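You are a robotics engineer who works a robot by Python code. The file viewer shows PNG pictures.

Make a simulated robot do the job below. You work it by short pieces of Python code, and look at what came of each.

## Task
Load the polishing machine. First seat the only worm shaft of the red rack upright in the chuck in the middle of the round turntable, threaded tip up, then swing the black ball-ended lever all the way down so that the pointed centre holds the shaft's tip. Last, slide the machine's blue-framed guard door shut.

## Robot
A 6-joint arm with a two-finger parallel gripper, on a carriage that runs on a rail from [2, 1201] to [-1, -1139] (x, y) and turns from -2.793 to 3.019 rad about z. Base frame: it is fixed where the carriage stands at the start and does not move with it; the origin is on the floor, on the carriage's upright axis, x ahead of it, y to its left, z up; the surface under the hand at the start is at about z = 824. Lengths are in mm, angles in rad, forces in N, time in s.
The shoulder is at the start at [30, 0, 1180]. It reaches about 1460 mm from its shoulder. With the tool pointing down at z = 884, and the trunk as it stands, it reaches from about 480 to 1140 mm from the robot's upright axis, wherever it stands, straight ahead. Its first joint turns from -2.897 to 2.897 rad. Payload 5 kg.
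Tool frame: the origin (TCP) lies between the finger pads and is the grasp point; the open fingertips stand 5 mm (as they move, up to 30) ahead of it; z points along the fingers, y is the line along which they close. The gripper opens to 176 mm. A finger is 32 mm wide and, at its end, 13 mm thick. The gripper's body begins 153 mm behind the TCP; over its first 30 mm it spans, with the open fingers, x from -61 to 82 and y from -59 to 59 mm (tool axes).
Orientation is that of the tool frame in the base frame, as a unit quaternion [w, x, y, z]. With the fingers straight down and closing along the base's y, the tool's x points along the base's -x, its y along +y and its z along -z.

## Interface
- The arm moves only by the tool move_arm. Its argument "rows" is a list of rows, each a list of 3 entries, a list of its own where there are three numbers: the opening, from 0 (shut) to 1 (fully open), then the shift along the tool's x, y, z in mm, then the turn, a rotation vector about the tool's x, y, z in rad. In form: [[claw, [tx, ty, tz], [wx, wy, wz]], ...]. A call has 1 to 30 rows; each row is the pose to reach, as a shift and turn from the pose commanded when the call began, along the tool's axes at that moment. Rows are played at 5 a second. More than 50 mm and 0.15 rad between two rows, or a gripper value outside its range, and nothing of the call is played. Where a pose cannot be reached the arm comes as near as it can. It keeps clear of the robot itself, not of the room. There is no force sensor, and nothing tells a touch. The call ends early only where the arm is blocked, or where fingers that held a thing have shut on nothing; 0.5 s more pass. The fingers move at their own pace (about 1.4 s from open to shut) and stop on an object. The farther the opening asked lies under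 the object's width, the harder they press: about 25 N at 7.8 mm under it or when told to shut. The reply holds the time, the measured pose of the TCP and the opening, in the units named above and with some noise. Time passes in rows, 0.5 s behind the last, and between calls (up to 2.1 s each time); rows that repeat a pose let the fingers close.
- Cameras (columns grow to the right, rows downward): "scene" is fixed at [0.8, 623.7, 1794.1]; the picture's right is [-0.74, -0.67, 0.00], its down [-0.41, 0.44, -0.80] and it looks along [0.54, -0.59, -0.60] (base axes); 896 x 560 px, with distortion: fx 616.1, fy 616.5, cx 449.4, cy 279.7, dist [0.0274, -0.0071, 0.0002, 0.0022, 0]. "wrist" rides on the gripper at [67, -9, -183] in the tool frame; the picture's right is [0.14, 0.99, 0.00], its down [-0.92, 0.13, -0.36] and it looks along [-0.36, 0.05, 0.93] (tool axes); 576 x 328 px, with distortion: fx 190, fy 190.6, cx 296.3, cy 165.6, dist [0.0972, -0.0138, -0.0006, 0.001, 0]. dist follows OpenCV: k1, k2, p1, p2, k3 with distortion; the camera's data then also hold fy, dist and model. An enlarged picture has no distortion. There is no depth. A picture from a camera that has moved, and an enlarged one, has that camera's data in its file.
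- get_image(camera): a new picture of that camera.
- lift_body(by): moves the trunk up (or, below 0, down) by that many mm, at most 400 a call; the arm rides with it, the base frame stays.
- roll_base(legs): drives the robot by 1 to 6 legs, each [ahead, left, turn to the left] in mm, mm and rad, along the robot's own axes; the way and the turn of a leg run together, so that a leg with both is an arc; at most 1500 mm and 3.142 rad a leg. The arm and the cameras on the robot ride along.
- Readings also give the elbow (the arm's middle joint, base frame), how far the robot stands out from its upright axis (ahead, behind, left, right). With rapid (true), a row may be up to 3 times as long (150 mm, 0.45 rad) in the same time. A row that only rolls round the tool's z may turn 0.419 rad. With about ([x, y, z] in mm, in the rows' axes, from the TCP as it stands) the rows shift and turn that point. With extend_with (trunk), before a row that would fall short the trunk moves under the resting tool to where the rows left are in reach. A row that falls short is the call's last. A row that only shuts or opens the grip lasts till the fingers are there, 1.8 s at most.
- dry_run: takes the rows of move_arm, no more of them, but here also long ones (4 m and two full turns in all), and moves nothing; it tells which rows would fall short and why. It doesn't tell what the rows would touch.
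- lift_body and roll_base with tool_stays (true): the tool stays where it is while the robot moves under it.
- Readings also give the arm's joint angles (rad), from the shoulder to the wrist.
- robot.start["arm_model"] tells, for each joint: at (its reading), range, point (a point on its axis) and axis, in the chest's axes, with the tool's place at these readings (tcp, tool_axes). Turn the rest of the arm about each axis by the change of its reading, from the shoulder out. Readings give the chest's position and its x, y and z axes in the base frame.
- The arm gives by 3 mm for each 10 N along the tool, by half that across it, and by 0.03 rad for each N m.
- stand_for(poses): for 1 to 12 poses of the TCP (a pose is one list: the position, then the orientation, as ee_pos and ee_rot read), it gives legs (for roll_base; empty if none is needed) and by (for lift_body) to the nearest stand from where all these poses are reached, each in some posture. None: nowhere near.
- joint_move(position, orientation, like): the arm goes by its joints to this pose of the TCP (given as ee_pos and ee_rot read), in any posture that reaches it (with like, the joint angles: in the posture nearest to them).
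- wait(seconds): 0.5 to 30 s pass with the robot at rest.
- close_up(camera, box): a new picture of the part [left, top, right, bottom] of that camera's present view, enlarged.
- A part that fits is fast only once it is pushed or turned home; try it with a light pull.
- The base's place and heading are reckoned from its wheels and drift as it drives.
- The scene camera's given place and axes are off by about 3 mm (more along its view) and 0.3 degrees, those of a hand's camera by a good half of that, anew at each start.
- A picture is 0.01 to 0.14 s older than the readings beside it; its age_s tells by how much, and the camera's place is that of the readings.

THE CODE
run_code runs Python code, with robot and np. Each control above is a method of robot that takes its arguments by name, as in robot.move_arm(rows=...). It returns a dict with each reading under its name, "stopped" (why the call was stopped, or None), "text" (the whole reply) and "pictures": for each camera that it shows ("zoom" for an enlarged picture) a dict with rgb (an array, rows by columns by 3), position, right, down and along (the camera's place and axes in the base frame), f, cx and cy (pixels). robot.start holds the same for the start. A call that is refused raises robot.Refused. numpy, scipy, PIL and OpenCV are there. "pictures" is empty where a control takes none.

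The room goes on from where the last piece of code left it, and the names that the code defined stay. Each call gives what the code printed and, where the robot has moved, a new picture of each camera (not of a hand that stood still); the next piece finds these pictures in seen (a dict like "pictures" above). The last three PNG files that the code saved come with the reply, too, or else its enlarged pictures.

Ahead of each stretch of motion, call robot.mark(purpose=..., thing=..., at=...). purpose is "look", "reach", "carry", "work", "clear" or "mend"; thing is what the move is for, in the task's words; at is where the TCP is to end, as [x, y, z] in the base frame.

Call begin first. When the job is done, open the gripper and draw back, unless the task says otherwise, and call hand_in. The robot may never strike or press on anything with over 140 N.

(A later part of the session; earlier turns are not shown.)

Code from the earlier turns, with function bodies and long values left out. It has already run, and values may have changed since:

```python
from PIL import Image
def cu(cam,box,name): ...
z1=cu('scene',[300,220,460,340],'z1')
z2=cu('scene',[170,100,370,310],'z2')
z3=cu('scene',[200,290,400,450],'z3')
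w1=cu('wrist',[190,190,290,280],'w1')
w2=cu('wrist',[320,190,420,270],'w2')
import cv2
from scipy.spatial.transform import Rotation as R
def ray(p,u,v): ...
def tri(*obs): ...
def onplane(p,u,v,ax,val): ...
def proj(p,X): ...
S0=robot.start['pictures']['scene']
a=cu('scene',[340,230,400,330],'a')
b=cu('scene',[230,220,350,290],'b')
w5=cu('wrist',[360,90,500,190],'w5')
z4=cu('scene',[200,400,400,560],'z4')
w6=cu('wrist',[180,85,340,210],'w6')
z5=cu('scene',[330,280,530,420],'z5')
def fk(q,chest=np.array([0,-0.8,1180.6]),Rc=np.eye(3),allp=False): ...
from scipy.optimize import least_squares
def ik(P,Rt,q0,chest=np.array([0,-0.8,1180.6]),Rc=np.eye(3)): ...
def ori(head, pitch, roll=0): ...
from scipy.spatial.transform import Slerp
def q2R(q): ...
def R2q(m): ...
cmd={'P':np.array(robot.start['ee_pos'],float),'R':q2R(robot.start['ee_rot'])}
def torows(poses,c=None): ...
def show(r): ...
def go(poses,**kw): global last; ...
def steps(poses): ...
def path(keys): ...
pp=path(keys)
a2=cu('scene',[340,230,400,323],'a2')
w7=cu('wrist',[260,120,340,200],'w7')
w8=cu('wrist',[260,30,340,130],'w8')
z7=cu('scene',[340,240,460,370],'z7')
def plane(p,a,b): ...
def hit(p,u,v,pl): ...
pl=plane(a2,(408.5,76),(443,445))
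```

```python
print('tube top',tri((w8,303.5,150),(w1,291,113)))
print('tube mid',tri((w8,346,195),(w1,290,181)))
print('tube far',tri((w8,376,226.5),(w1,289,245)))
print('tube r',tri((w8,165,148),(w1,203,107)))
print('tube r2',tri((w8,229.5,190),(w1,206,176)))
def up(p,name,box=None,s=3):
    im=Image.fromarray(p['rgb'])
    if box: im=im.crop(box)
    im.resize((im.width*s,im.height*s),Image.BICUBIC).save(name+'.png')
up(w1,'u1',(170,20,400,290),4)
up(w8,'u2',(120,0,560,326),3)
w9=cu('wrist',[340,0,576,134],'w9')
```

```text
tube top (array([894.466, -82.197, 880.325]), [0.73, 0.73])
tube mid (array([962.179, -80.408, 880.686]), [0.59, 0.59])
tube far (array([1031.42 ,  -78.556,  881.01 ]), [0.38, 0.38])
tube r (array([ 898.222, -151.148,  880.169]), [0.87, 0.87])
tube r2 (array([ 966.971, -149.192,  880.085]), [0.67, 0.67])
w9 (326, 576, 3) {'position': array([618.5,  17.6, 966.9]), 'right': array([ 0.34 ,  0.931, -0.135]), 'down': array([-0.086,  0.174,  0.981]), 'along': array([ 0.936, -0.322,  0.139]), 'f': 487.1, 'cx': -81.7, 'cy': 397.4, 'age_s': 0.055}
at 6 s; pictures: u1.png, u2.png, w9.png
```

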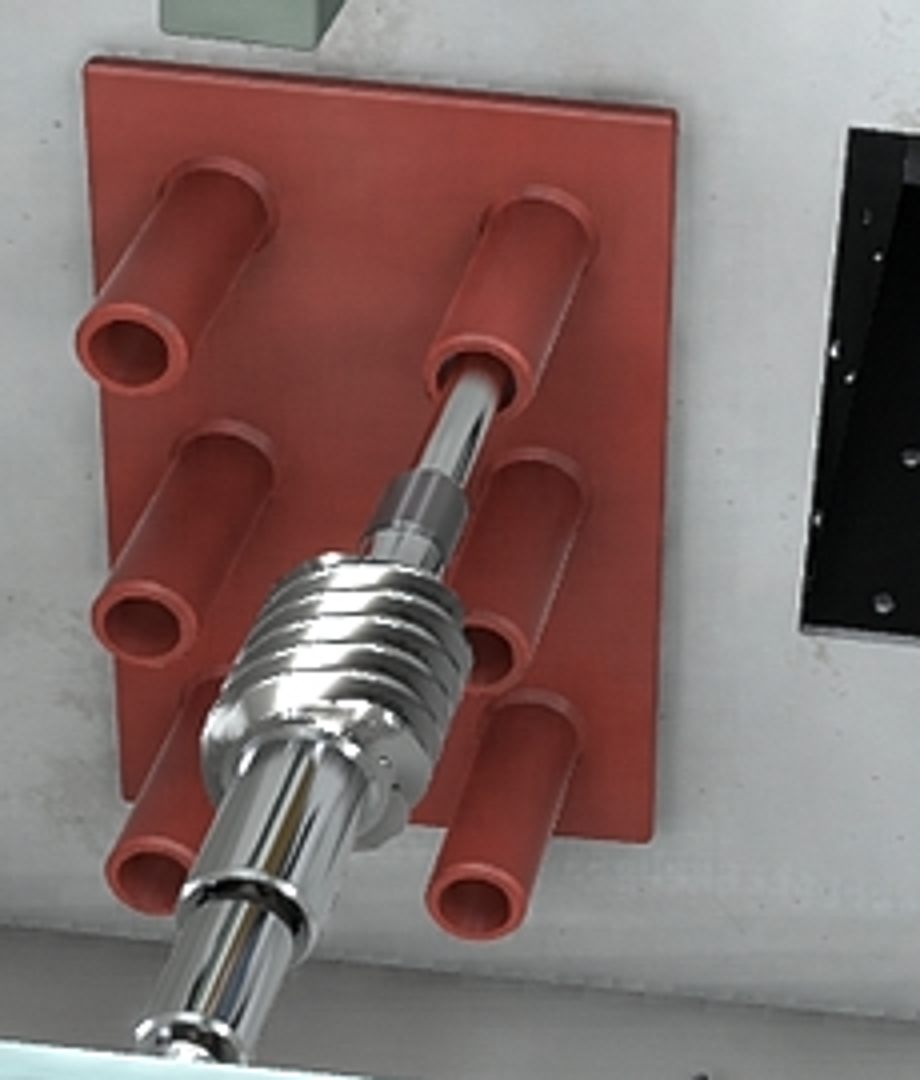

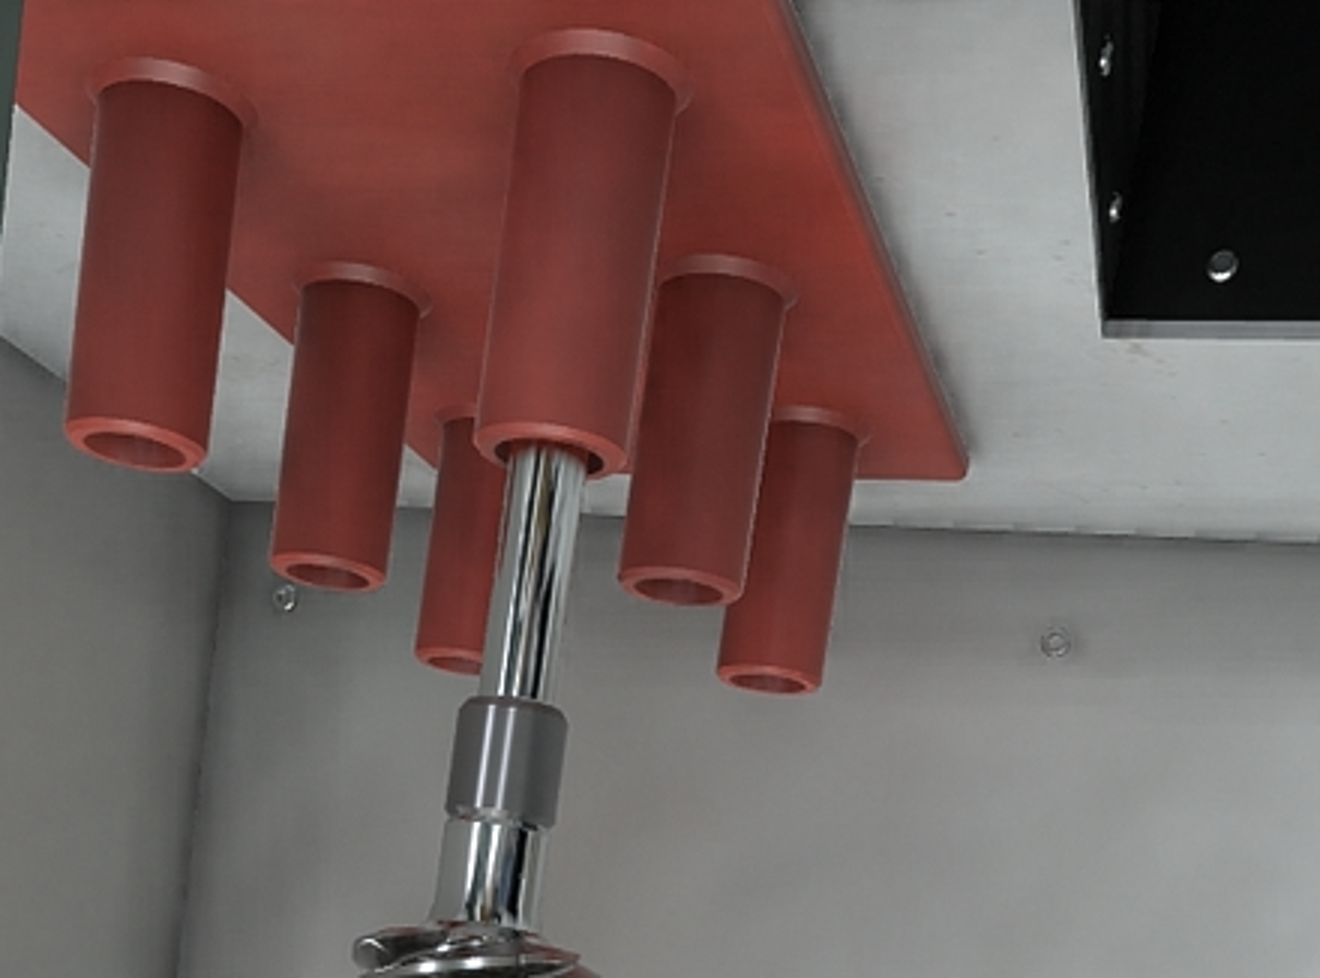

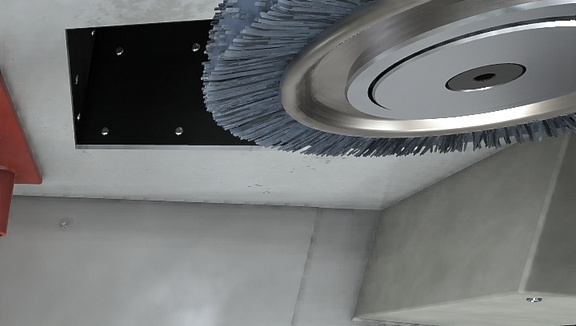

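```python
def U1(u,v): return (w1,170+(u+.5)/4-.5,20+(v+.5)/4-.5)
def U2(u,v): return (w8,120+(u+.5)/3-.5,(v+.5)/3-.5)
OBS={
'tube':[(a2,445,446),U2(551,450),U1(478,377)],
'tubemid':[(a2,325,376),U2(680,586),U1(478,654),(a,335,350)],
'tubefar':[(a2,212,307),U2(769,679),U1(475,902),(a,229,286)],
'tuber':[U2(137,445),U1(132,348),(z7,403,217)],
'tuber2':[U2(329,571),U1(143,623)],
'tuber3':[(a2,336,233),U1(155,875)],
'platec':[(z1,411,524),U1(676,116)],
'platec2':[(z1,152,364),U1(653,842),U2(966,478)],
'holec':[(z3,530,91),U1(801,632),U2(1103,336),(w9,75,149)],
'holec2':[(z3,659,180),U1(848,128),(w9,66,29)],
'brush':[(z3,641,252),(w6,399.5,270),(w9,485,77),(z5,146,328)],
'wallscrew':[(w1,345,292),U2(1055,642),(z1,57,309)],
'wallscrew2':[(w1,129,269),U2(285,597),(z1,342,155)],
'wallscrew3':[(w7,169,160),(z2,665.5,248.5)],
'chuck':[(z3,342,195),(w2,301,218)],
'bolt1':[(z4,590,292),(w5,140,136)],
'bolt2':[(z4,466,392),(w5,233,150)],
'bsR':[(z4,447,107),(w5,275,251)],
'bsL':[(z4,330,192),(w5,375,264)],
'stonec':[(z5,385,93),(w6,207,273)],
'ttscrew':[(z3,449,219),(w2,236,131)],
'ttscrew2':[(z3,362,161),(w2,209,237)],
'basebolt':[(z3,592,434),(w2,93,105)],
}
def corr(p,x):
    # x: 3 position (camera axes) + 3 rotation (camera axes)
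    A=np.array([p['right'],p['down'],p['along']]).T
    u_,s_,vt=np.linalg.svd(A);A=u_@vt
    B=A@R.from_rotvec(x[3:6]).as_matrix()
    q=dict(p);q['position']=np.array(p['position'])+A@x[:3];q['right'],q['down'],q['along']=B.T
    return q
def isscene(p): return abs(p['position'][2]-1794.1)<0.5
CAL=np.zeros(12)
def C(p): return corr(p,CAL[:6] if isscene(p) else CAL[6:])
def ba(verbose=True):
    global CAL,PTS
    names=list(OBS);X0=np.array([tri(*OBS[n])[0] for n in names])
    def f(x):
        res=list(x[:6]/[3,3,6,.005,.005,.005])+list(x[6:12]/[1.7,1.7,3,.003,.003,.003])
        for i,n in enumerate(names):
            X=x[12+3*i:15+3*i]
            for p,u,v in OBS[n]:
                q=corr(p,x[:6] if isscene(p) else x[6:12])
                s=np.hypot(1.0,p['f']*(0 if isscene(p) else 0.001))
                res+=list((proj(q,X)-[u,v])/s)
        return np.array(res)
    s=least_squares(f,np.r_[CAL,X0.ravel()],x_scale='jac',loss='soft_l1')
    CAL=s.x[:12];PTS={n:s.x[12+3*i:15+3*i] for i,n in enumerate(names)}
    print(CAL[:3],CAL[3:6]*1e3,CAL[6:9],CAL[9:]*1e3,np.sqrt(np.mean(s.fun**2)))
    if verbose:
        for n in names: print(n,PTS[n].round(1),tri(*[(C(p),u,v) for p,u,v in OBS[n]])[1])
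ba()
pl=plane(C(a2),(408.5,76),(443,445))
for nm,p,u,v in [('tip',w7,242,302),('thread base',w7,247,264),('step',w7,254.5,203),('worm top',w7,266,124),('worm bot',w7,279,28),('collar top',w8,286.5,272),('collar bot',w8,291.5,237),('tube top',w8,302.5,150)]:
    X=hit(C(p),u,v,pl);print(nm,X,onplane(C(p),u,v,0,PTS['tube'][0]))
print('tip',tri((C(a2),408.5,74),(C(w7),242,302)))
```

```text
[-0.391  0.778  0.293] [1.754 3.426 2.311] [ 0.051 -0.419  0.523] [2.489 0.503 1.254] 11.685505634473987
tube [894.3 -83.  879.3] [0.32, 0.2, 0.24]
tubemid [962.3 -80.7 879.5] [0.21, 0.11, 0.26, 0.41]
tubefar [1030.7  -79.   879.9] [0.57, 0.38, 0.69, 0.36]
tuber [ 896.9 -150.7  879.2] [0.11, 0.36, 0.44]
tuber2 [ 964.2 -148.6  879.4] [0.22, 0.22]
tuber3 [1032.6 -146.5  880.1] [0.69, 0.69]
platec [860.7 -55.9 829.8] [0.16, 0.16]
platec2 [1058.5  -49.4  830.2] [0.36, 0.14, 0.28]
holec [997.2 -20.4 824.8] [1.19, 0.29, 0.3, 0.81]
holec2 [863.2 -20.1 823.5] [0.31, 0.28, 0.27]
brush [753.8  80.4 902. ] [0.2, 0.15, 0.2, 0.1]
wallscrew [1112.5  -31.   849.6] [0.12, 0.27, 0.18]
wallscrew2 [1110.7 -230.6  849.4] [0.4, 0.12, 0.51]
wallscrew3 [1109.4 -230.4 1033.6] [0.16, 0.16]
chuck [ 799.8  229.6 1021.3] [0.24, 0.24]
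bolt1 [595.3 259.7 835.6] [0.72, 0.72]
bolt2 [595.6 337.2 836.8] [0.51, 0.51]
bsR [631.5 295.8 982.6] [0.06, 0.06]
bsL [631.4 360.5 982.6] [0.07, 0.07]
stonec [753.1 -93.3 951.9] [0.65, 0.65]
ttscrew [ 764.4  192.1 1001. ] [0.53, 0.53]
ttscrew2 [837.2 195.4 999.9] [0.23, 0.23]
basebolt [747.2 137.3 798.9] [62.46, 62.46]
tip [ 894.493  -83.448 1053.684] [ 894.345  -83.394 1053.638]
thread base [ 894.793  -83.585 1038.572] [ 894.345  -83.421 1038.455]
step [ 895.758  -84.195 1014.798] [ 894.345  -83.676 1014.552]
worm top [895.337 -83.654 984.299] [894.345 -83.291 984.235]
worm bot [895.722 -83.719 948.499] [894.345 -83.216 948.589]
collar top [895.584 -83.483 929.864] [894.345 -83.031 930.029]
collar bot [895.471 -83.293 914.992] [894.345 -82.883 915.202]
tube top [896.686 -84.016 878.54 ] [894.345 -83.161 879.282]
tip (array([ 892.795,  -82.526, 1053.014]), [0.3, 0.3])
at 6 s; pictures: none, as the robot has not moved
```

```python
del OBS['basebolt'];ba(False)
print(PTS['tube'],PTS['chuck'])
Pt=np.array(last['ee_pos']);Rt=q2R(last['ee_rot'])
for s,uvs in [(-1,[(161,70),(153,178),(124,116),(121,238)]),(1,[(406,105),(385,207),(441,150),(418,272)])]:
    for uv in uvs:
        X=hit(C(w7),*uv,(Pt+s*33.8*Rt[:,1],Rt[:,1]));print(s,Rt.T@(X-Pt))
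```

```text
[-0.629  0.541 -0.402] [1.855 3.617 1.971] [-0.032 -0.411  0.698] [1.88  0.537 1.466] 0.42325642761809473
[894.445 -83.071 879.521] [ 800.117  229.518 1021.341]
-1 [ 18.866 -33.8    12.13 ]
-1 [-11.973 -33.8    15.376]
-1 [ 22.485 -33.8   -42.167]
-1 [ -6.507 -33.8   -34.671]
1 [13.501 33.8   31.609]
1 [-18.249  33.8    31.698]
1 [ 15.894  33.8   -15.44 ]
1 [-13.295  33.8   -19.475]
at 6 s; pictures: none, as the robot has not moved
```

```python
Rg=ori(-22,13);Pg=np.array([894.6,-83.3,966.])-2.5*Rg[:,2]
robot.mark(purpose='reach',thing='worm shaft',at=Pg.tolist())
P0=cmd['P'].copy()
pp=[(P0+(Pg-P0)*s,Rg,66/176) for s in (0.18,0.45,0.72,0.92,1.0)]+[(Pg,Rg,0.0)]
r=go(pp)
w10=cu('wrist',[240,0,380,200],'w10')
z10=cu('scene',[340,230,400,323],'z10')
```

```text
stopped None
t 8.4
ee_pos [891.1, -82.0, 964.3]
ee_rot [0.612, 0.151, 0.767, -0.12]
finger_gap 36.4
joint angles [-0.072, 0.75, 0.0, 2.306, 0.468, -1.271, -0.038]
elbow [505.6, 32.8, 1502.3]
chest position [0.9, -0.6, 1058.1]
robot x, y, heading [3.3, 1.8, 0.0]
err [-1.241  0.387 -2.262] [-0.    -0.003 -0.004]
w10 (326, 576, 3) {'position': array([706. , -18.5, 940.7]), 'right': array([ 0.344,  0.929, -0.135]), 'down': array([-0.088,  0.175,  0.981]), 'along': array([ 0.935, -0.326,  0.142]), 'f': 327.0, 'cx': 265.3, 'cy': 267.5, 'age_s': 0.029}
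z10 (563, 896, 3) {'position': array([   0.8,  623.7, 1794.1]), 'right': array([-0.739, -0.674,  0.   ]), 'down': array([-0.406,  0.444, -0.799]), 'along': array([ 0.539, -0.59 , -0.602]), 'f': 3733.8, 'cx': 929.3, 'cy': 300.9, 'age_s': 0.061}
at 8 s; pictures: scene, wrist, w10.png, z10.png
```

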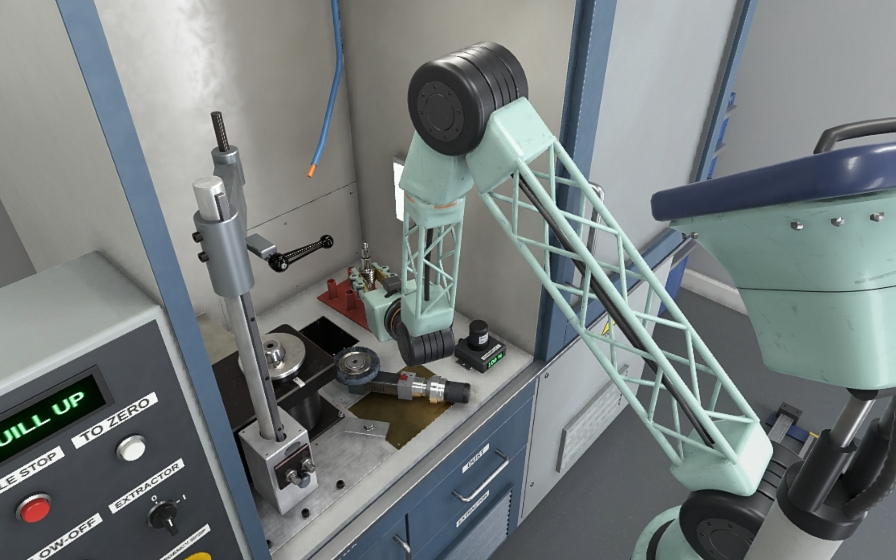

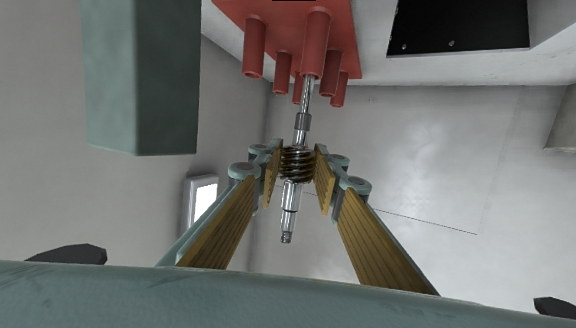

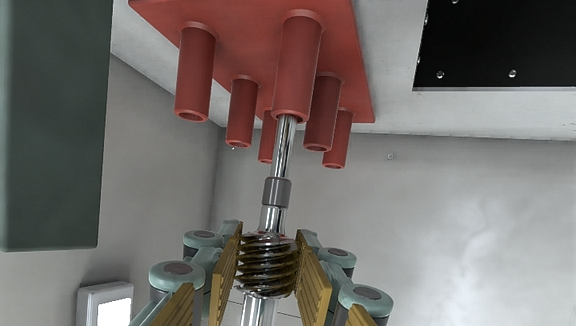

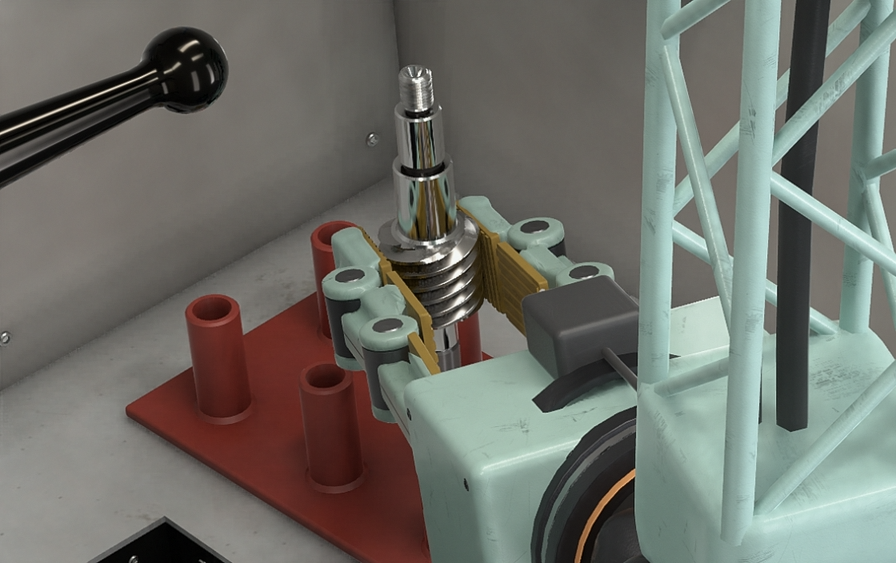

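```python
G0=dict(P=np.array(last['ee_pos']),R=q2R(last['ee_rot']))
robot.mark(purpose='carry',thing='worm shaft',at=[822,95,1166])
P0=cmd['P'].copy()
keys=[(0,*P0,-22,13,0,0),(1,P0[0],P0[1],P0[2]+10,-22,13,0,0),(4,P0[0],P0[1],P0[2]+68,-22,13,0,0),(8,862,-25,1140,-11,13,0,0),(13,822,95,1166,8,13,0,0)]
pp=path(keys);print(steps(pp));print(robot.dry_run(rows=torows(pp))['text'])
r=go(pp)
w11=cu('wrist',[250,0,510,150],'w11')
z11=cu('scene',[230,210,400,370],'z11')
```

```text
(np.float64(35.96642150669154), 0.07459209544569483)
every row is in reach
stopped None
t 11.6
ee_pos [819.5, 95.4, 1162.6]
ee_rot [0.621, -0.055, 0.781, 0.045]
finger_gap 36.4
joint angles [-0.105, 0.333, 0.0, 2.428, -0.045, -0.963, 0.019]
elbow [284.5, 27.3, 1658.1]
chest position [1.1, -0.7, 1058.1]
robot x, y, heading [3.3, 1.8, 0.0]
err [-2.5  0.4 -3.4] [0.002 0.001 0.003]
w11 (326, 576, 3) {'position': array([ 630.1,   58.1, 1140.9]), 'right': array([-0.172,  0.976, -0.133]), 'down': array([-0.162,  0.105,  0.981]), 'along': array([0.972, 0.19 , 0.14 ]), 'f': 440.0, 'cx': 114.5, 'cy': 359.1, 'age_s': 0.039}
z11 (563, 896, 3) {'position': array([   0.8,  623.7, 1794.1]), 'right': array([-0.739, -0.674,  0.   ]), 'down': array([-0.406,  0.444, -0.799]), 'along': array([ 0.539, -0.59 , -0.602]), 'f': 2171.0, 'cx': 921.2, 'cy': 245.3, 'age_s': 0.071}
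at 12 s; pictures: scene, wrist, w11.png, z11.png
```

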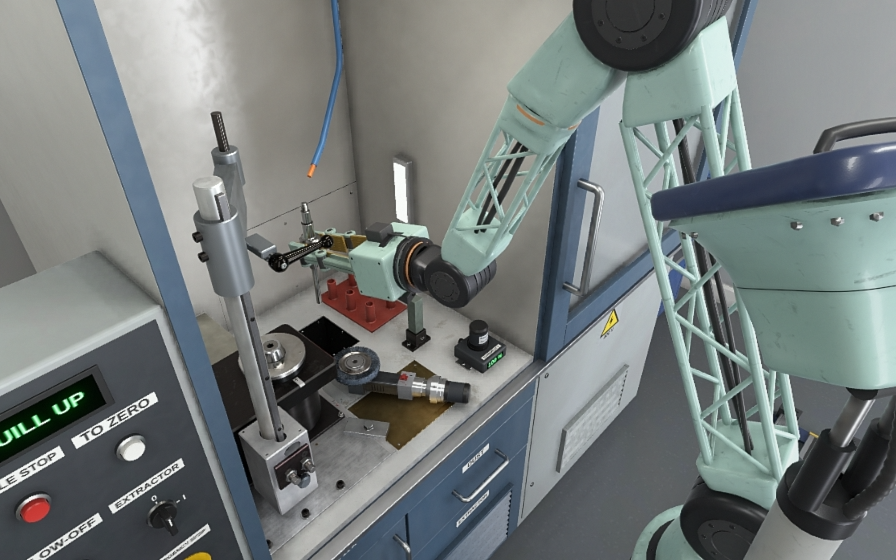

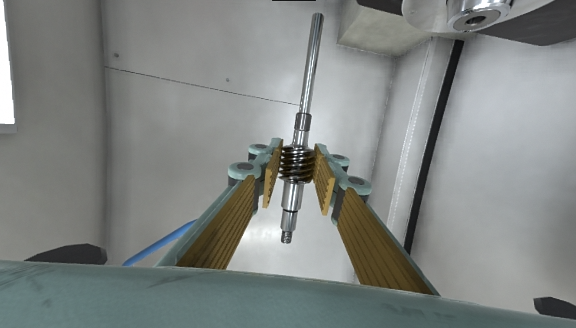

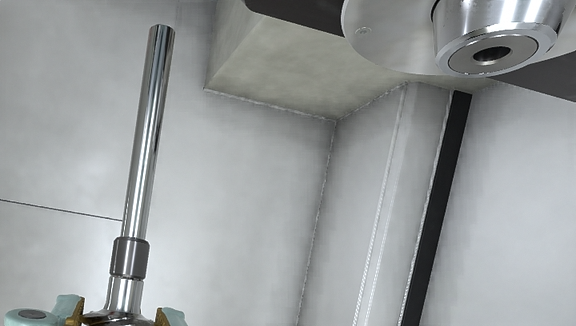

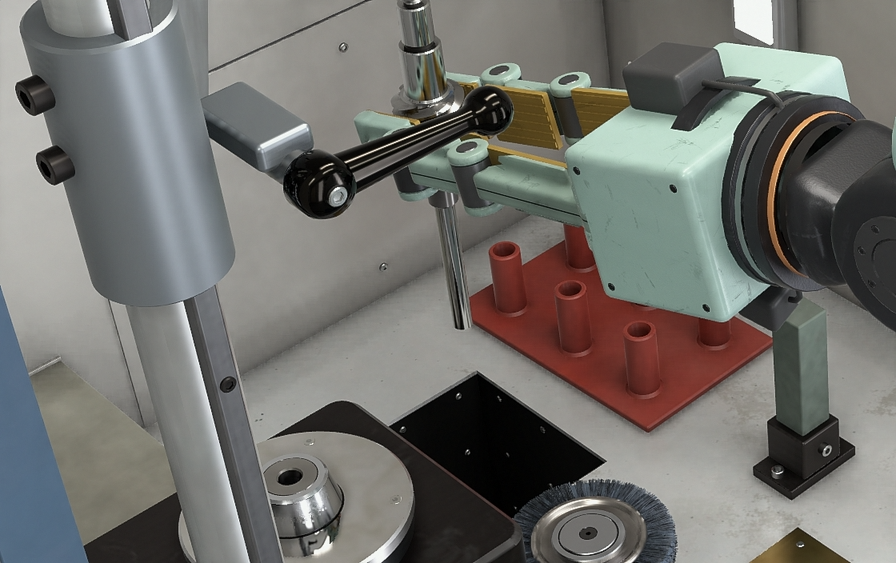

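```python
W2=seen['wrist'];T2=dict(P=np.array(last['ee_pos']),R=q2R(last['ee_rot']))
w12=cu('wrist',[440,0,515,45],'w12')
z12=cu('scene',[280,195,350,310],'z12')
z13=cu('scene',[250,325,300,365],'z13')
```

```text
w12 (326, 576, 3) {'position': array([ 630.1,   58.1, 1140.9]), 'right': array([-0.172,  0.976, -0.133]), 'down': array([-0.162,  0.105,  0.981]), 'along': array([0.972, 0.19 , 0.14 ]), 'f': 1447.5, 'cx': -960.8, 'cy': 1149.3, 'age_s': 0.039}
z12 (563, 896, 3) {'position': array([   0.8,  623.7, 1794.1]), 'right': array([-0.739, -0.674,  0.   ]), 'down': array([-0.406,  0.444, -0.799]), 'along': array([ 0.539, -0.59 , -0.602]), 'f': 3020.4, 'cx': 1106.7, 'cy': 414.6, 'age_s': 0.071}
z13 (563, 896, 3) {'position': array([   0.8,  623.7, 1794.1]), 'right': array([-0.739, -0.674,  0.   ]), 'down': array([-0.406,  0.444, -0.799]), 'along': array([ 0.539, -0.59 , -0.602]), 'f': 8679.8, 'cx': 2903.3, 'cy': -636.7, 'age_s': 0.071}
at 12 s; pictures: w12.png, z12.png, z13.png
```

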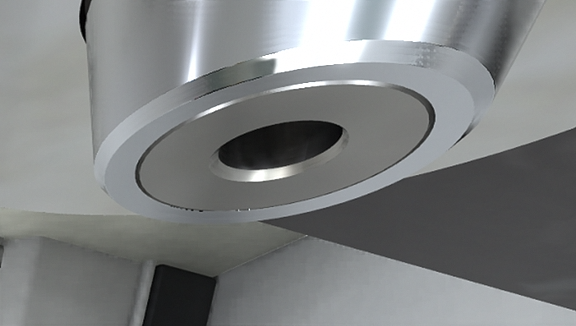

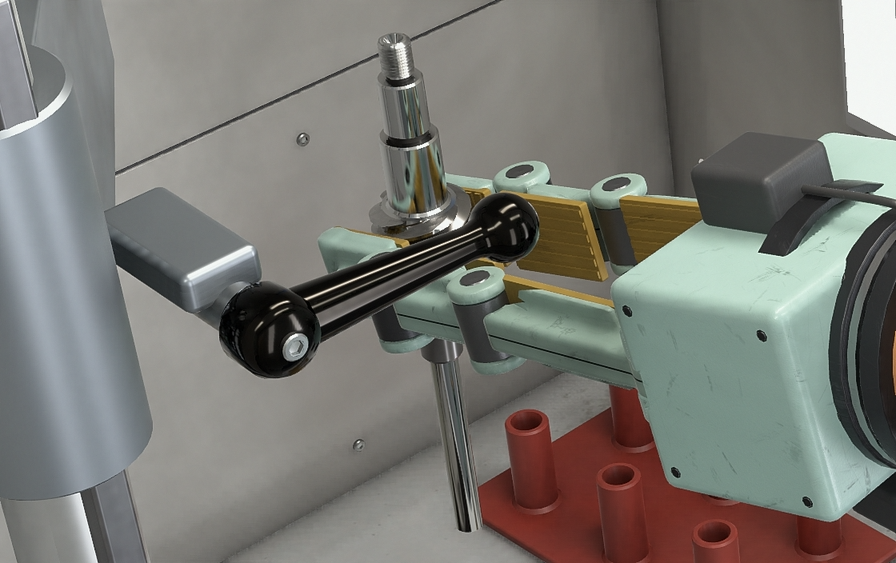

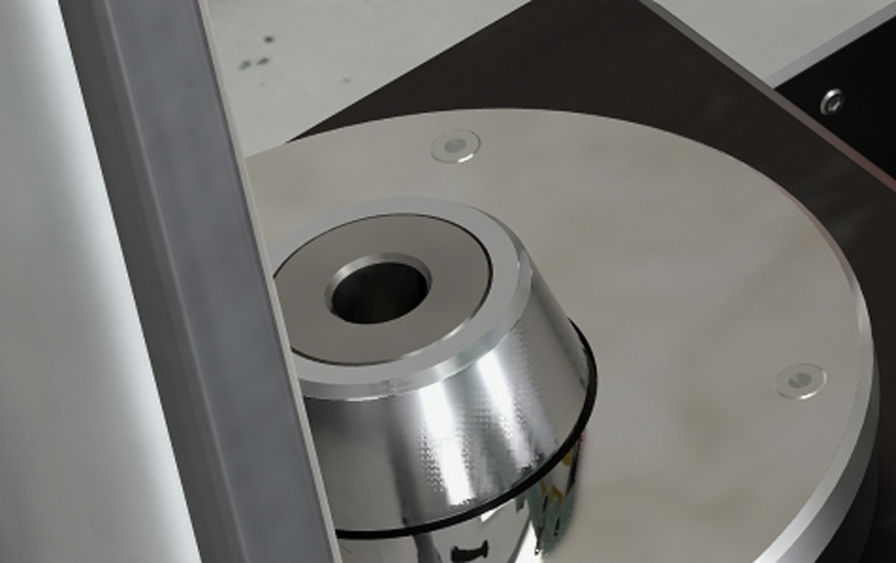

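```python
w13=cu('wrist',[285,5,345,65],'w13')
w14=cu('wrist',[260,190,320,250],'w14')
```

```text
w13 (326, 576, 3) {'position': array([ 630.1,   58.1, 1140.9]), 'right': array([-0.172,  0.976, -0.133]), 'down': array([-0.162,  0.105,  0.981]), 'along': array([0.972, 0.19 , 0.14 ]), 'f': 1145.8, 'cx': 178.9, 'cy': 912.5, 'age_s': 0.039}
w14 (326, 576, 3) {'position': array([ 630.1,   58.1, 1140.9]), 'right': array([-0.172,  0.976, -0.133]), 'down': array([-0.162,  0.105,  0.981]), 'along': array([0.972, 0.19 , 0.14 ]), 'f': 1060.6, 'cx': 322.8, 'cy': -135.5, 'age_s': 0.039}
at 12 s; pictures: w13.png, w14.png
```

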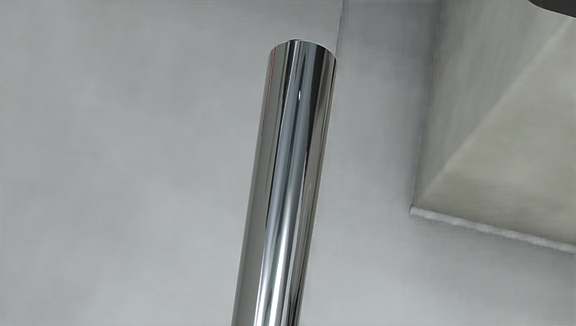

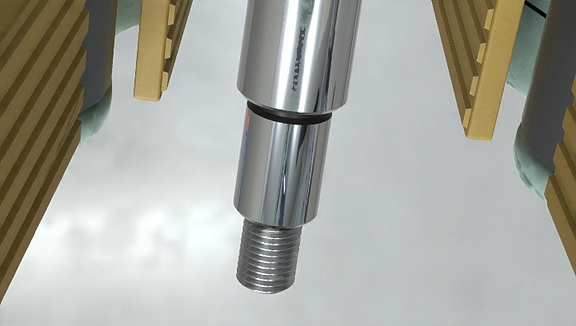

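```python
OBS['chuck']=[(z13,378,288),(w2,301,218),(w12,279,148.5)]
OBS['ttscrew']=[(z13,801,381),(w2,236,131)]
OBS['ttscrew2']=[(z13,455,146),(w2,209,237),(w11,363,31)]
OBS['sbot']=[(z12,469.5,523),(w13,303,57)]
OBS['stip']=[(z12,394,40),(w14,265,284)]
OBS['wallscrew3'].append((W2,117,56))
OBS['wallscrew4']=[(W2,227.5,79.5),(z12,303,139.5)]
ba()
print(T2['R'].T@(PTS['sbot']-T2['P']),T2['R'].T@(PTS['stip']-T2['P']))
d=PTS['stip']-PTS['sbot'];print(d,np.linalg.norm(d))
# box on top of the gripper
for uv in [(692,168),(748,132),(768,184),(826,143)]:
    X=hit(C(z12),*uv,(T2['P']-61*T2['R'][:,0],T2['R'][:,0]));print(T2['R'].T@(X-T2['P']))
for X in range(640,741,10):
    print(X,onplane(C(b),363,336,0,X),onplane(C(b),721,181,0,X))
up(z12,'u1',(430,470,510,550),8);up(z12,'u2',(355,10,435,90),8)
```

```text
[ 0.446  0.496 -2.401] [0.716 3.18  0.022] [ 0.336 -0.875 -0.869] [ 5.03   1.438 -0.152] 0.46344251069739334
tube [893.8 -82.6 877.5] [0.29, 0.22, 0.22]
tubemid [961.9 -80.3 877.6] [0.17, 0.12, 0.35, 0.45]
tubefar [1030.6  -78.6  877.8] [0.53, 0.36, 0.57, 0.34]
tuber [ 896.5 -150.6  877.5] [0.11, 0.35, 0.42]
tuber2 [ 964.2 -148.5  877.4] [0.19, 0.19]
tuber3 [1032.6 -146.3  878. ] [0.62, 0.62]
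platec [859.8 -55.5 828.1] [0.16, 0.16]
platec2 [1058.4  -48.8  827.8] [0.35, 0.27, 0.33]
holec [996.8 -19.8 822.6] [1.16, 0.41, 0.33, 0.81]
holec2 [862.2 -19.5 821.8] [0.28, 0.27, 0.25]
brush [752.5  81.1 900.9] [0.18, 0.12, 0.17, 0.11]
wallscrew [1112.6  -30.4  847.2] [0.33, 0.36, 0.17]
wallscrew2 [1111.3 -230.7  846.9] [0.43, 0.23, 0.58]
wallscrew3 [1110.2 -229.9 1032. ] [1.02, 1.12, 2.11]
chuck [ 798.2  231.  1020.6] [0.03, 0.11, 0.09]
bolt1 [592.9 260.7 835.1] [0.74, 0.74]
bolt2 [593.  338.3 836.3] [0.5, 0.5]
bsR [629.4 297.  982.2] [0.15, 0.15]
bsL [629.1 361.7 982.3] [0.18, 0.18]
stonec [752.6 -93.4 950.4] [0.62, 0.62]
ttscrew [ 763.3  193.4 1000. ] [0.4, 0.4]
ttscrew2 [836.2 196.6 999.3] [0.05, 0.05, 0.09]
sbot [ 822.4   97.4 1029.4] [0.24, 0.24]
stip [ 823.    96.1 1251.5] [0.06, 0.06]
wallscrew4 [1110.6  -29.8 1032.1] [0.78, 0.78]
[129.026   1.299  33.075] [-87.423   0.388 -16.592]
[  0.535  -1.287 222.072] 222.07592804662173
[ -61.      15.656 -167.561]
[ -61.     -12.058 -168.631]
[ -61.      18.856 -204.095]
[ -61.     -11.501 -203.885]
640 [ 640.     268.66  1302.267] [ 640.     185.915 1296.208]
650 [ 650.     263.101 1294.578] [ 650.     179.065 1288.425]
660 [ 660.     257.541 1286.889] [ 660.     172.215 1280.641]
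670 [ 670.     251.982 1279.2  ] [ 670.     165.364 1272.858]
680 [ 680.     246.423 1271.511] [ 680.     158.514 1265.074]
690 [ 690.     240.863 1263.822] [ 690.     151.664 1257.291]
700 [ 700.     235.304 1256.133] [ 700.     144.814 1249.507]
710 [ 710.     229.744 1248.444] [ 710.     137.963 1241.724]
720 [ 720.     224.185 1240.755] [ 720.     131.113 1233.94 ]
730 [ 730.     218.625 1233.066] [ 730.     124.263 1226.157]
740 [ 740.     213.066 1225.377] [ 740.     117.412 1218.373]
at 12 s; pictures: u1.png, u2.png
```

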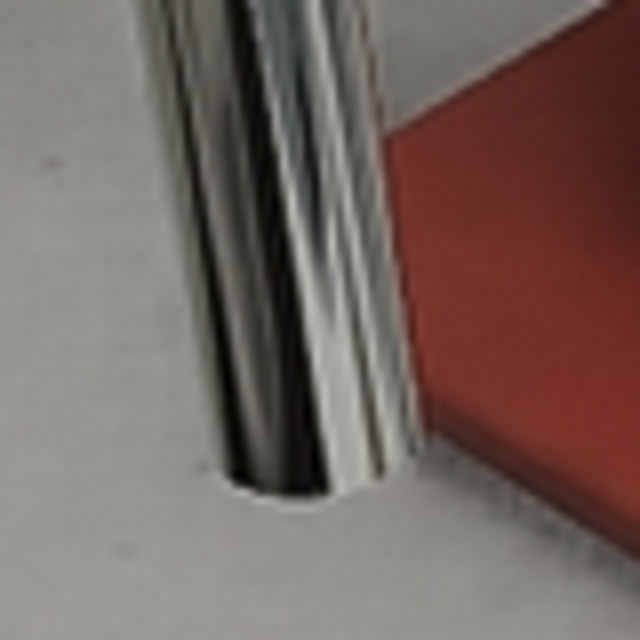

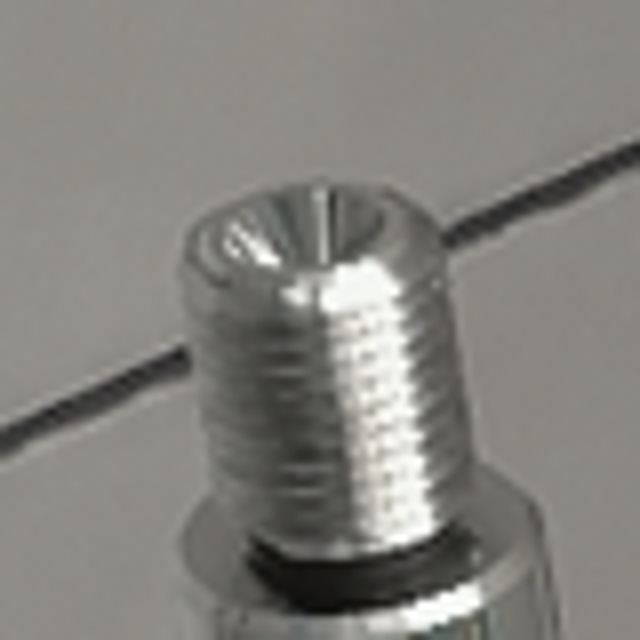

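```python
sb=PTS['sbot'].copy();st=PTS['stip'].copy();CH=PTS['chuck'].copy()
sb_t=T2['R'].T@(sb-T2['P']);st_t=T2['R'].T@(st-T2['P'])
d=(st-sb)/np.linalg.norm(st-sb)
dR=R.from_euler('z',4,degrees=True)*R.from_rotvec(np.cross(d,[0,0,1]))
tgt=CH+[0,0,5.5]
P1=tgt+dR.apply(cmd['P']-sb);R1=dR.as_matrix()@cmd['R']
def line(P1,R1,ss,g,P0=None,R0=None):
    P0=cmd['P'] if P0 is None else P0;R0=cmd['R'] if R0 is None else R0
    sl=Slerp([0,1],R.from_matrix([R0,R1]))
    return [(P0+(np.array(P1)-P0)*s,sl(s).as_matrix(),g) for s in ss]
def ease(n): 
    t=np.arange(1,n+1)/n;return t*t*(3-2*t)
robot.mark(purpose='carry',thing='worm shaft',at=P1.tolist())
r=go(line(P1,R1,ease(8),0))
T3=dict(P=np.array(last['ee_pos']),R=q2R(last['ee_rot']))
print(T3['P']+T3['R']@sb_t,T3['P']+T3['R']@st_t)
w15=cu('wrist',[285,0,355,50],'w15')
z15=cu('scene',[250,320,300,360],'z15')
```

```text
stopped None
t 13.6
ee_pos [794.8, 229.5, 1161.5]
ee_rot [0.62, -0.085, 0.778, 0.064]
finger_gap 36.4
joint angles [-0.346, 0.34, 0.0, 2.421, 0.157, -0.967, -0.066]
elbow [274.5, 88.6, 1655.5]
chest position [1.0, -0.6, 1058.1]
robot x, y, heading [3.3, 1.8, 0.0]
err [-2.81   0.188 -1.177] [0.    0.    0.004]
[ 797.974  230.724 1028.34 ] [ 797.925  231.102 1250.415]
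w15 (326, 576, 3) {'position': array([ 607.2,  177.9, 1139.3]), 'right': array([-0.242,  0.96 , -0.142]), 'down': array([-0.171,  0.102,  0.98 ]), 'along': array([0.955, 0.262, 0.14 ]), 'f': 1383.5, 'cx': 122.8, 'cy': 1132.3, 'age_s': 0.035}
z15 (563, 896, 3) {'position': array([   0.8,  623.7, 1794.1]), 'right': array([-0.739, -0.674,  0.   ]), 'down': array([-0.406,  0.444, -0.799]), 'along': array([ 0.539, -0.59 , -0.602]), 'f': 8697.3, 'cx': 2908.2, 'cy': -567.9, 'age_s': 0.067}
at 14 s; pictures: scene, wrist, w15.png, z15.png
```

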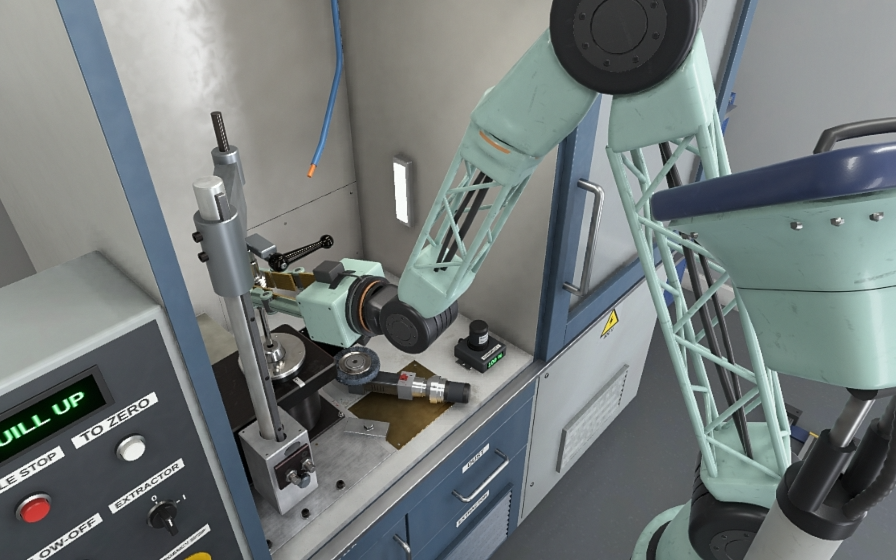

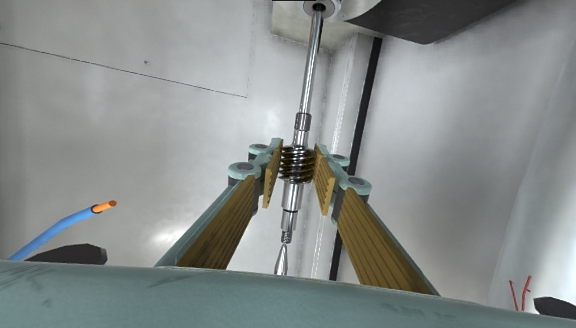

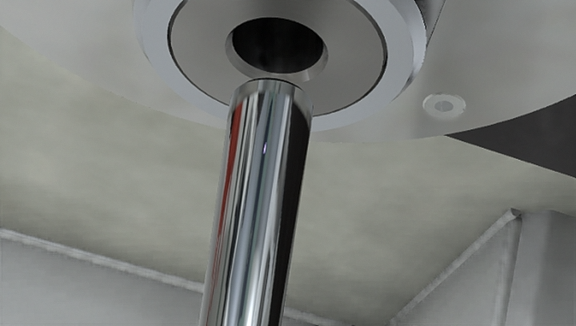

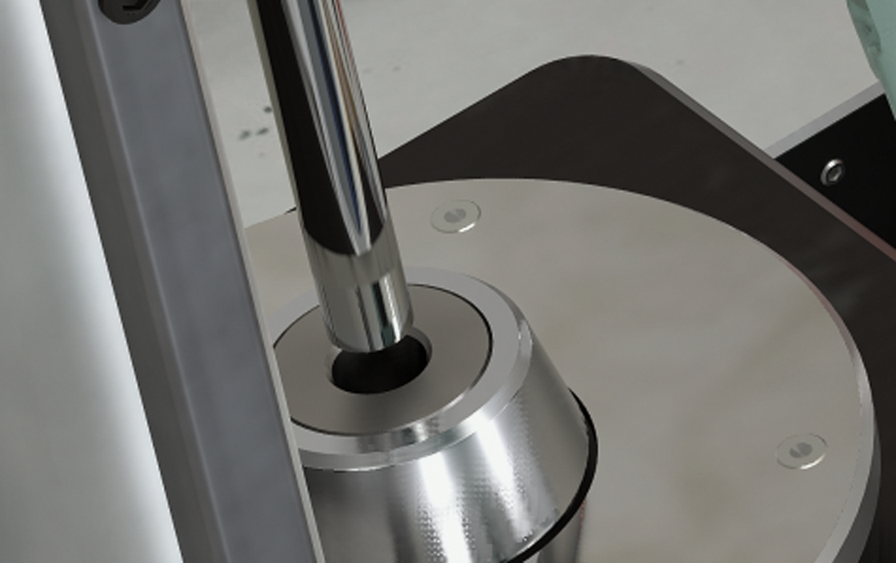

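```python
W3=seen['wrist']
c_=tri((C(z15),378.5,358),(C(w15),276,49));print(c_)
s_=tri((C(z15),371,321),(C(w15),271.5,101));print(s_,s_[0]-c_[0])
for dz in (0,5,8,40): print(dz,proj(C(z15),c_[0]+[0,0,dz]),proj(C(w15),c_[0]+[0,0,dz]))
p1=plane(C(z15),(371,321),(294,0));p2=plane(C(w15),(271.5,101),(241.5,325))
print((c_[0]-p1[0])@p1[1],p1[1],(c_[0]-p2[0])@p2[1],p2[1]);ax=np.cross(p1[1],p2[1]);print(ax/ax[2])
print('hose',tri((C(S0),310,176),(C(W3),114,203)))
w16=cu('wrist',[250,215,320,280],'w16')
```

```text
(array([ 799.106,  230.417, 1019.991]), [0.14, 0.14])
(array([ 798.496,  230.571, 1026.752]), [0.03, 0.03]) [-0.611  0.154  6.761]
0 [378.326 356.924] [276.686  47.89 ]
5 [371.647 328.526] [270.729  89.023]
8 [367.622 311.415] [267.176 113.557]
40 [323.876 125.417] [230.229 368.685]
-0.15578307829554106 [-0.44  -0.898  0.003] 0.2511964143339778 [ 0.271 -0.963  0.012]
[-0.011  0.009  1.   ]
hose (array([ 897.663,   28.146, 1251.624]), [2.01, 2.01])
w16 (326, 576, 3) {'position': array([ 607.2,  177.9, 1139.3]), 'right': array([-0.242,  0.96 , -0.142]), 'down': array([-0.171,  0.102,  0.98 ]), 'along': array([0.955, 0.262, 0.14 ]), 'f': 1001.8, 'cx': 346.8, 'cy': -257.0, 'age_s': 0.035}
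at 14 s; pictures: w16.png
```

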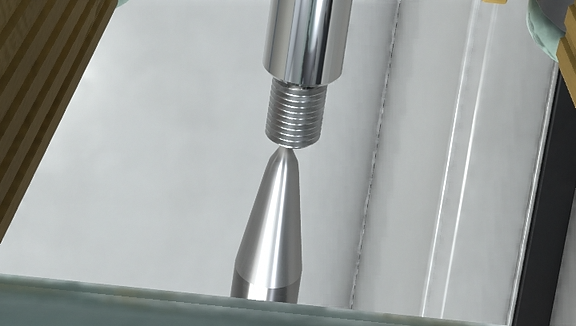

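```python
Pa=cmd['P']+[0.6,-0.15,0];Ra=cmd['R'].copy()
robot.mark(purpose='carry',thing='worm shaft',at=(Pa-[0,0,27]).tolist())
r=go([(Pa-[0,0,dz],Ra,0) for dz in (2,5,9,14,20,25,27)])
def look_shaft():
    global w17,z17
    T=dict(P=np.array(last['ee_pos']),R=q2R(last['ee_rot']))
    print('bottom if no slip',T['P']+T['R']@sb_t,'tip',T['P']+T['R']@st_t)
    w17=robot.close_up(camera='wrist',box=[250,215,320,280])['pictures']['zoom'];Image.fromarray(w17['rgb']).save('w17.png')
    z17=robot.close_up(camera='scene',box=[235,270,305,363])['pictures']['zoom'];Image.fromarray(z17['rgb']).save('z17.png')
look_shaft()
```

```text
stopped None
t 15.5
ee_pos [796.2, 229.6, 1135.2]
ee_rot [0.619, -0.086, 0.778, 0.064]
finger_gap 36.4
joint angles [-0.346, 0.389, 0.0, 2.436, 0.15, -1.031, -0.056]
elbow [301.6, 95.5, 1643.8]
chest position [1.0, -0.6, 1058.1]
robot x, y, heading [3.3, 1.8, 0.0]
err [-2.01   0.438 -0.477] [-0.001  0.002  0.005]
bottom if no slip [ 799.182  230.641 1002.034] tip [ 799.449  231.332 1224.108]
at 15 s; pictures: scene, wrist, w17.png, z17.png
```

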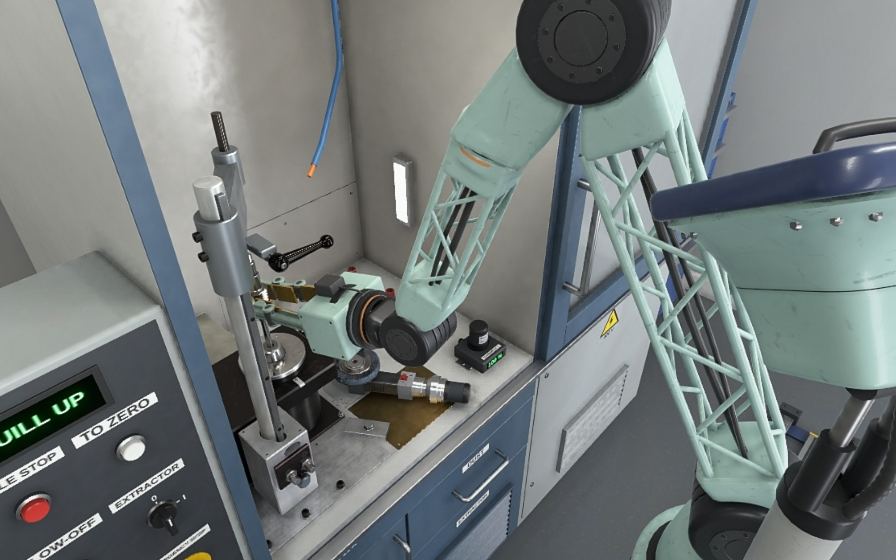

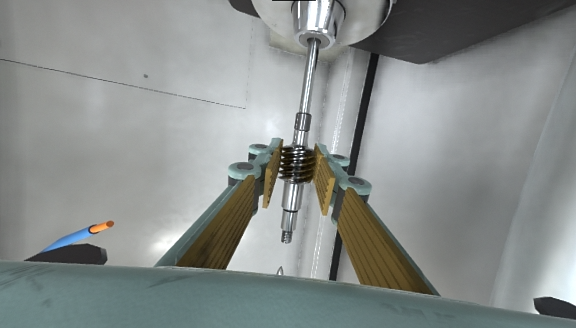

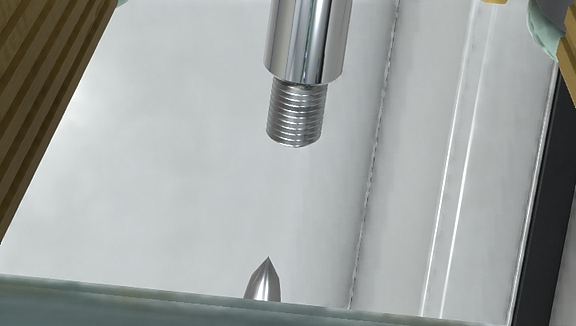

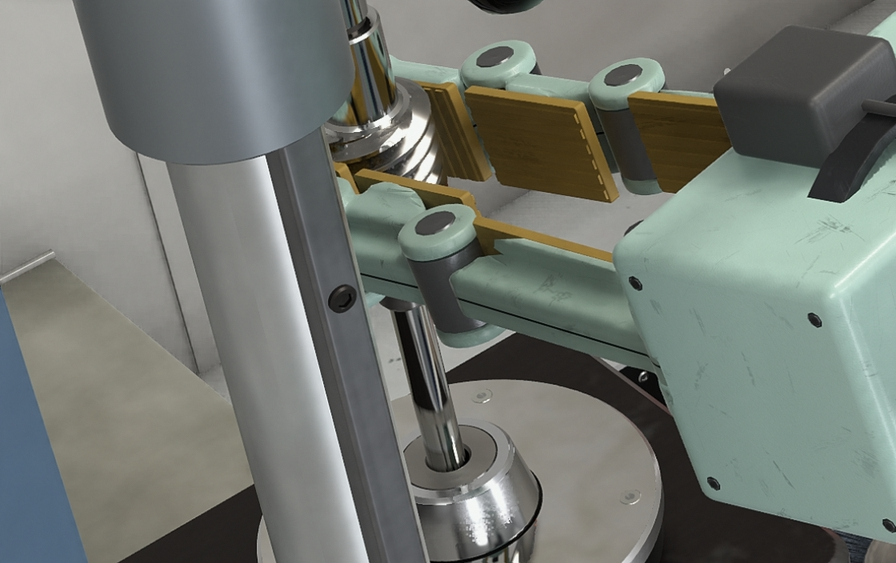

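```python
ref=cv2.cvtColor(w17['rgb'],cv2.COLOR_RGB2GRAY)[50:160,255:350]
def slip():
    p=robot.close_up(camera='wrist',box=[250,215,320,280])['pictures']['zoom']
    m=cv2.matchTemplate(cv2.cvtColor(p['rgb'],cv2.COLOR_RGB2GRAY),ref,cv2.TM_CCOEFF_NORMED)
    _,mx,_,loc=cv2.minMaxLoc(m);return loc[0]-255,loc[1]-50,round(mx,2)
robot.mark(purpose='carry',thing='worm shaft',at=(Pa-[0,0,50]).tolist())
for k in range(4):
    P0=cmd['P'].copy()
    r=go([(P0-[0,0,dz],Ra,0) for dz in (4,8,11)])
    e=r['ee_pos'][2]-cmd['P'][2];s=slip();print('>>',e,s)
    if r['stopped'] or e>1.0 or abs(s[1])>=3: break
look_shaft()
```

```text
stopped None
t 16.3
ee_pos [796.9, 229.6, 1125.7]
ee_rot [0.619, -0.085, 0.778, 0.064]
finger_gap 36.4
joint angles [-0.344, 0.408, 0.0, 2.442, 0.147, -1.056, -0.049]
elbow [310.1, 97.7, 1638.3]
chest position [0.9, -0.6, 1058.2]
robot x, y, heading [3.3, 1.8, 0.0]
err [-1.31   0.438  1.023] [0.    0.002 0.004]
>> 1.0229486903965608 (0, -1, 0.95)
bottom if no slip [799.867 230.801 992.535] tip [ 800.163  231.217 1214.61 ]
at 16 s; pictures: scene, wrist, w17.png, z17.png
```

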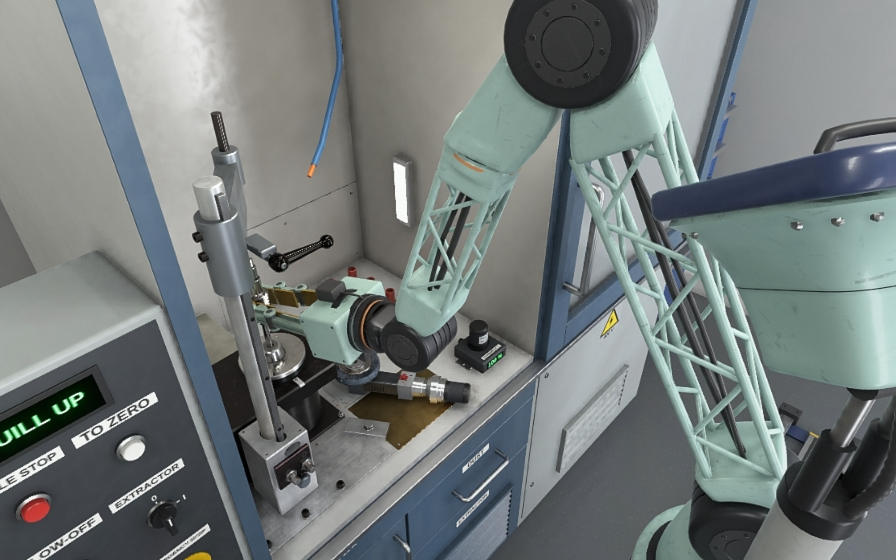

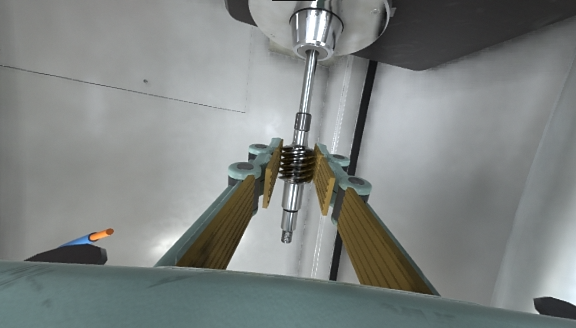

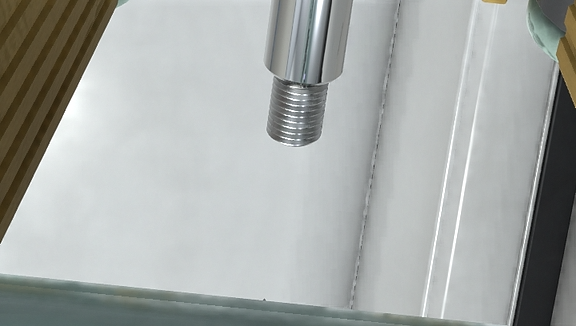

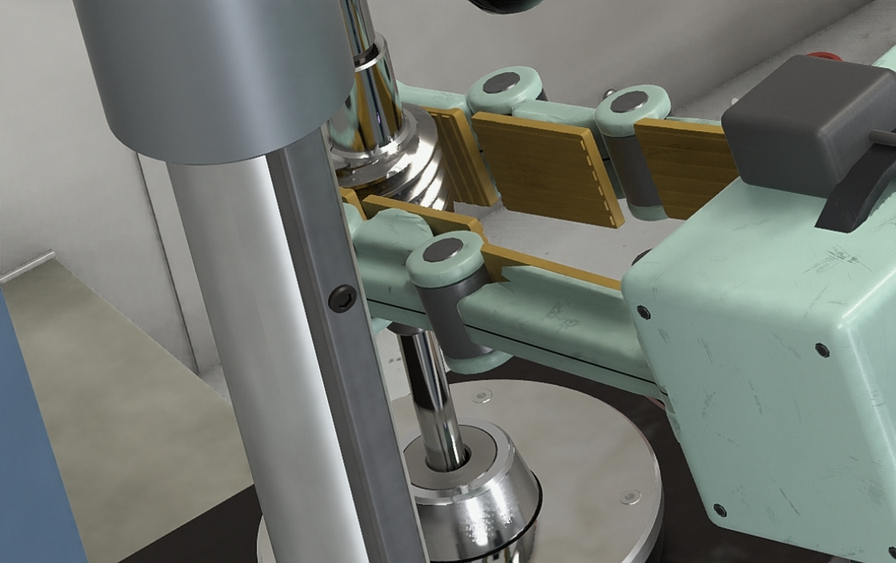

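```python
P0=cmd['P'].copy()
robot.mark(purpose='work',thing='worm shaft',at=(P0-[0,0,5]).tolist())
r=go([(P0-[0.6,0,dz],Ra,0) for dz in (3,5)])
print(slip());look_shaft()
```

```text
stopped None
t 17.1
ee_pos [796.0, 229.1, 1125.0]
ee_rot [0.622, -0.086, 0.776, 0.063]
finger_gap 36.4
joint angles [-0.346, 0.412, 0.0, 2.445, 0.15, -1.07, -0.052]
elbow [317.0, 101.3, 1635.5]
chest position [-0.3, -0.9, 1059.3]
robot x, y, heading [3.3, 1.8, 0.0]
err [-1.61  -0.062  5.323] [-0.002 -0.005  0.004]
(1, 0, 0.93)
bottom if no slip [799.957 230.032 991.858] tip [ 798.601  230.898 1213.928]
at 17 s; pictures: scene, wrist, w17.png, z17.png
```

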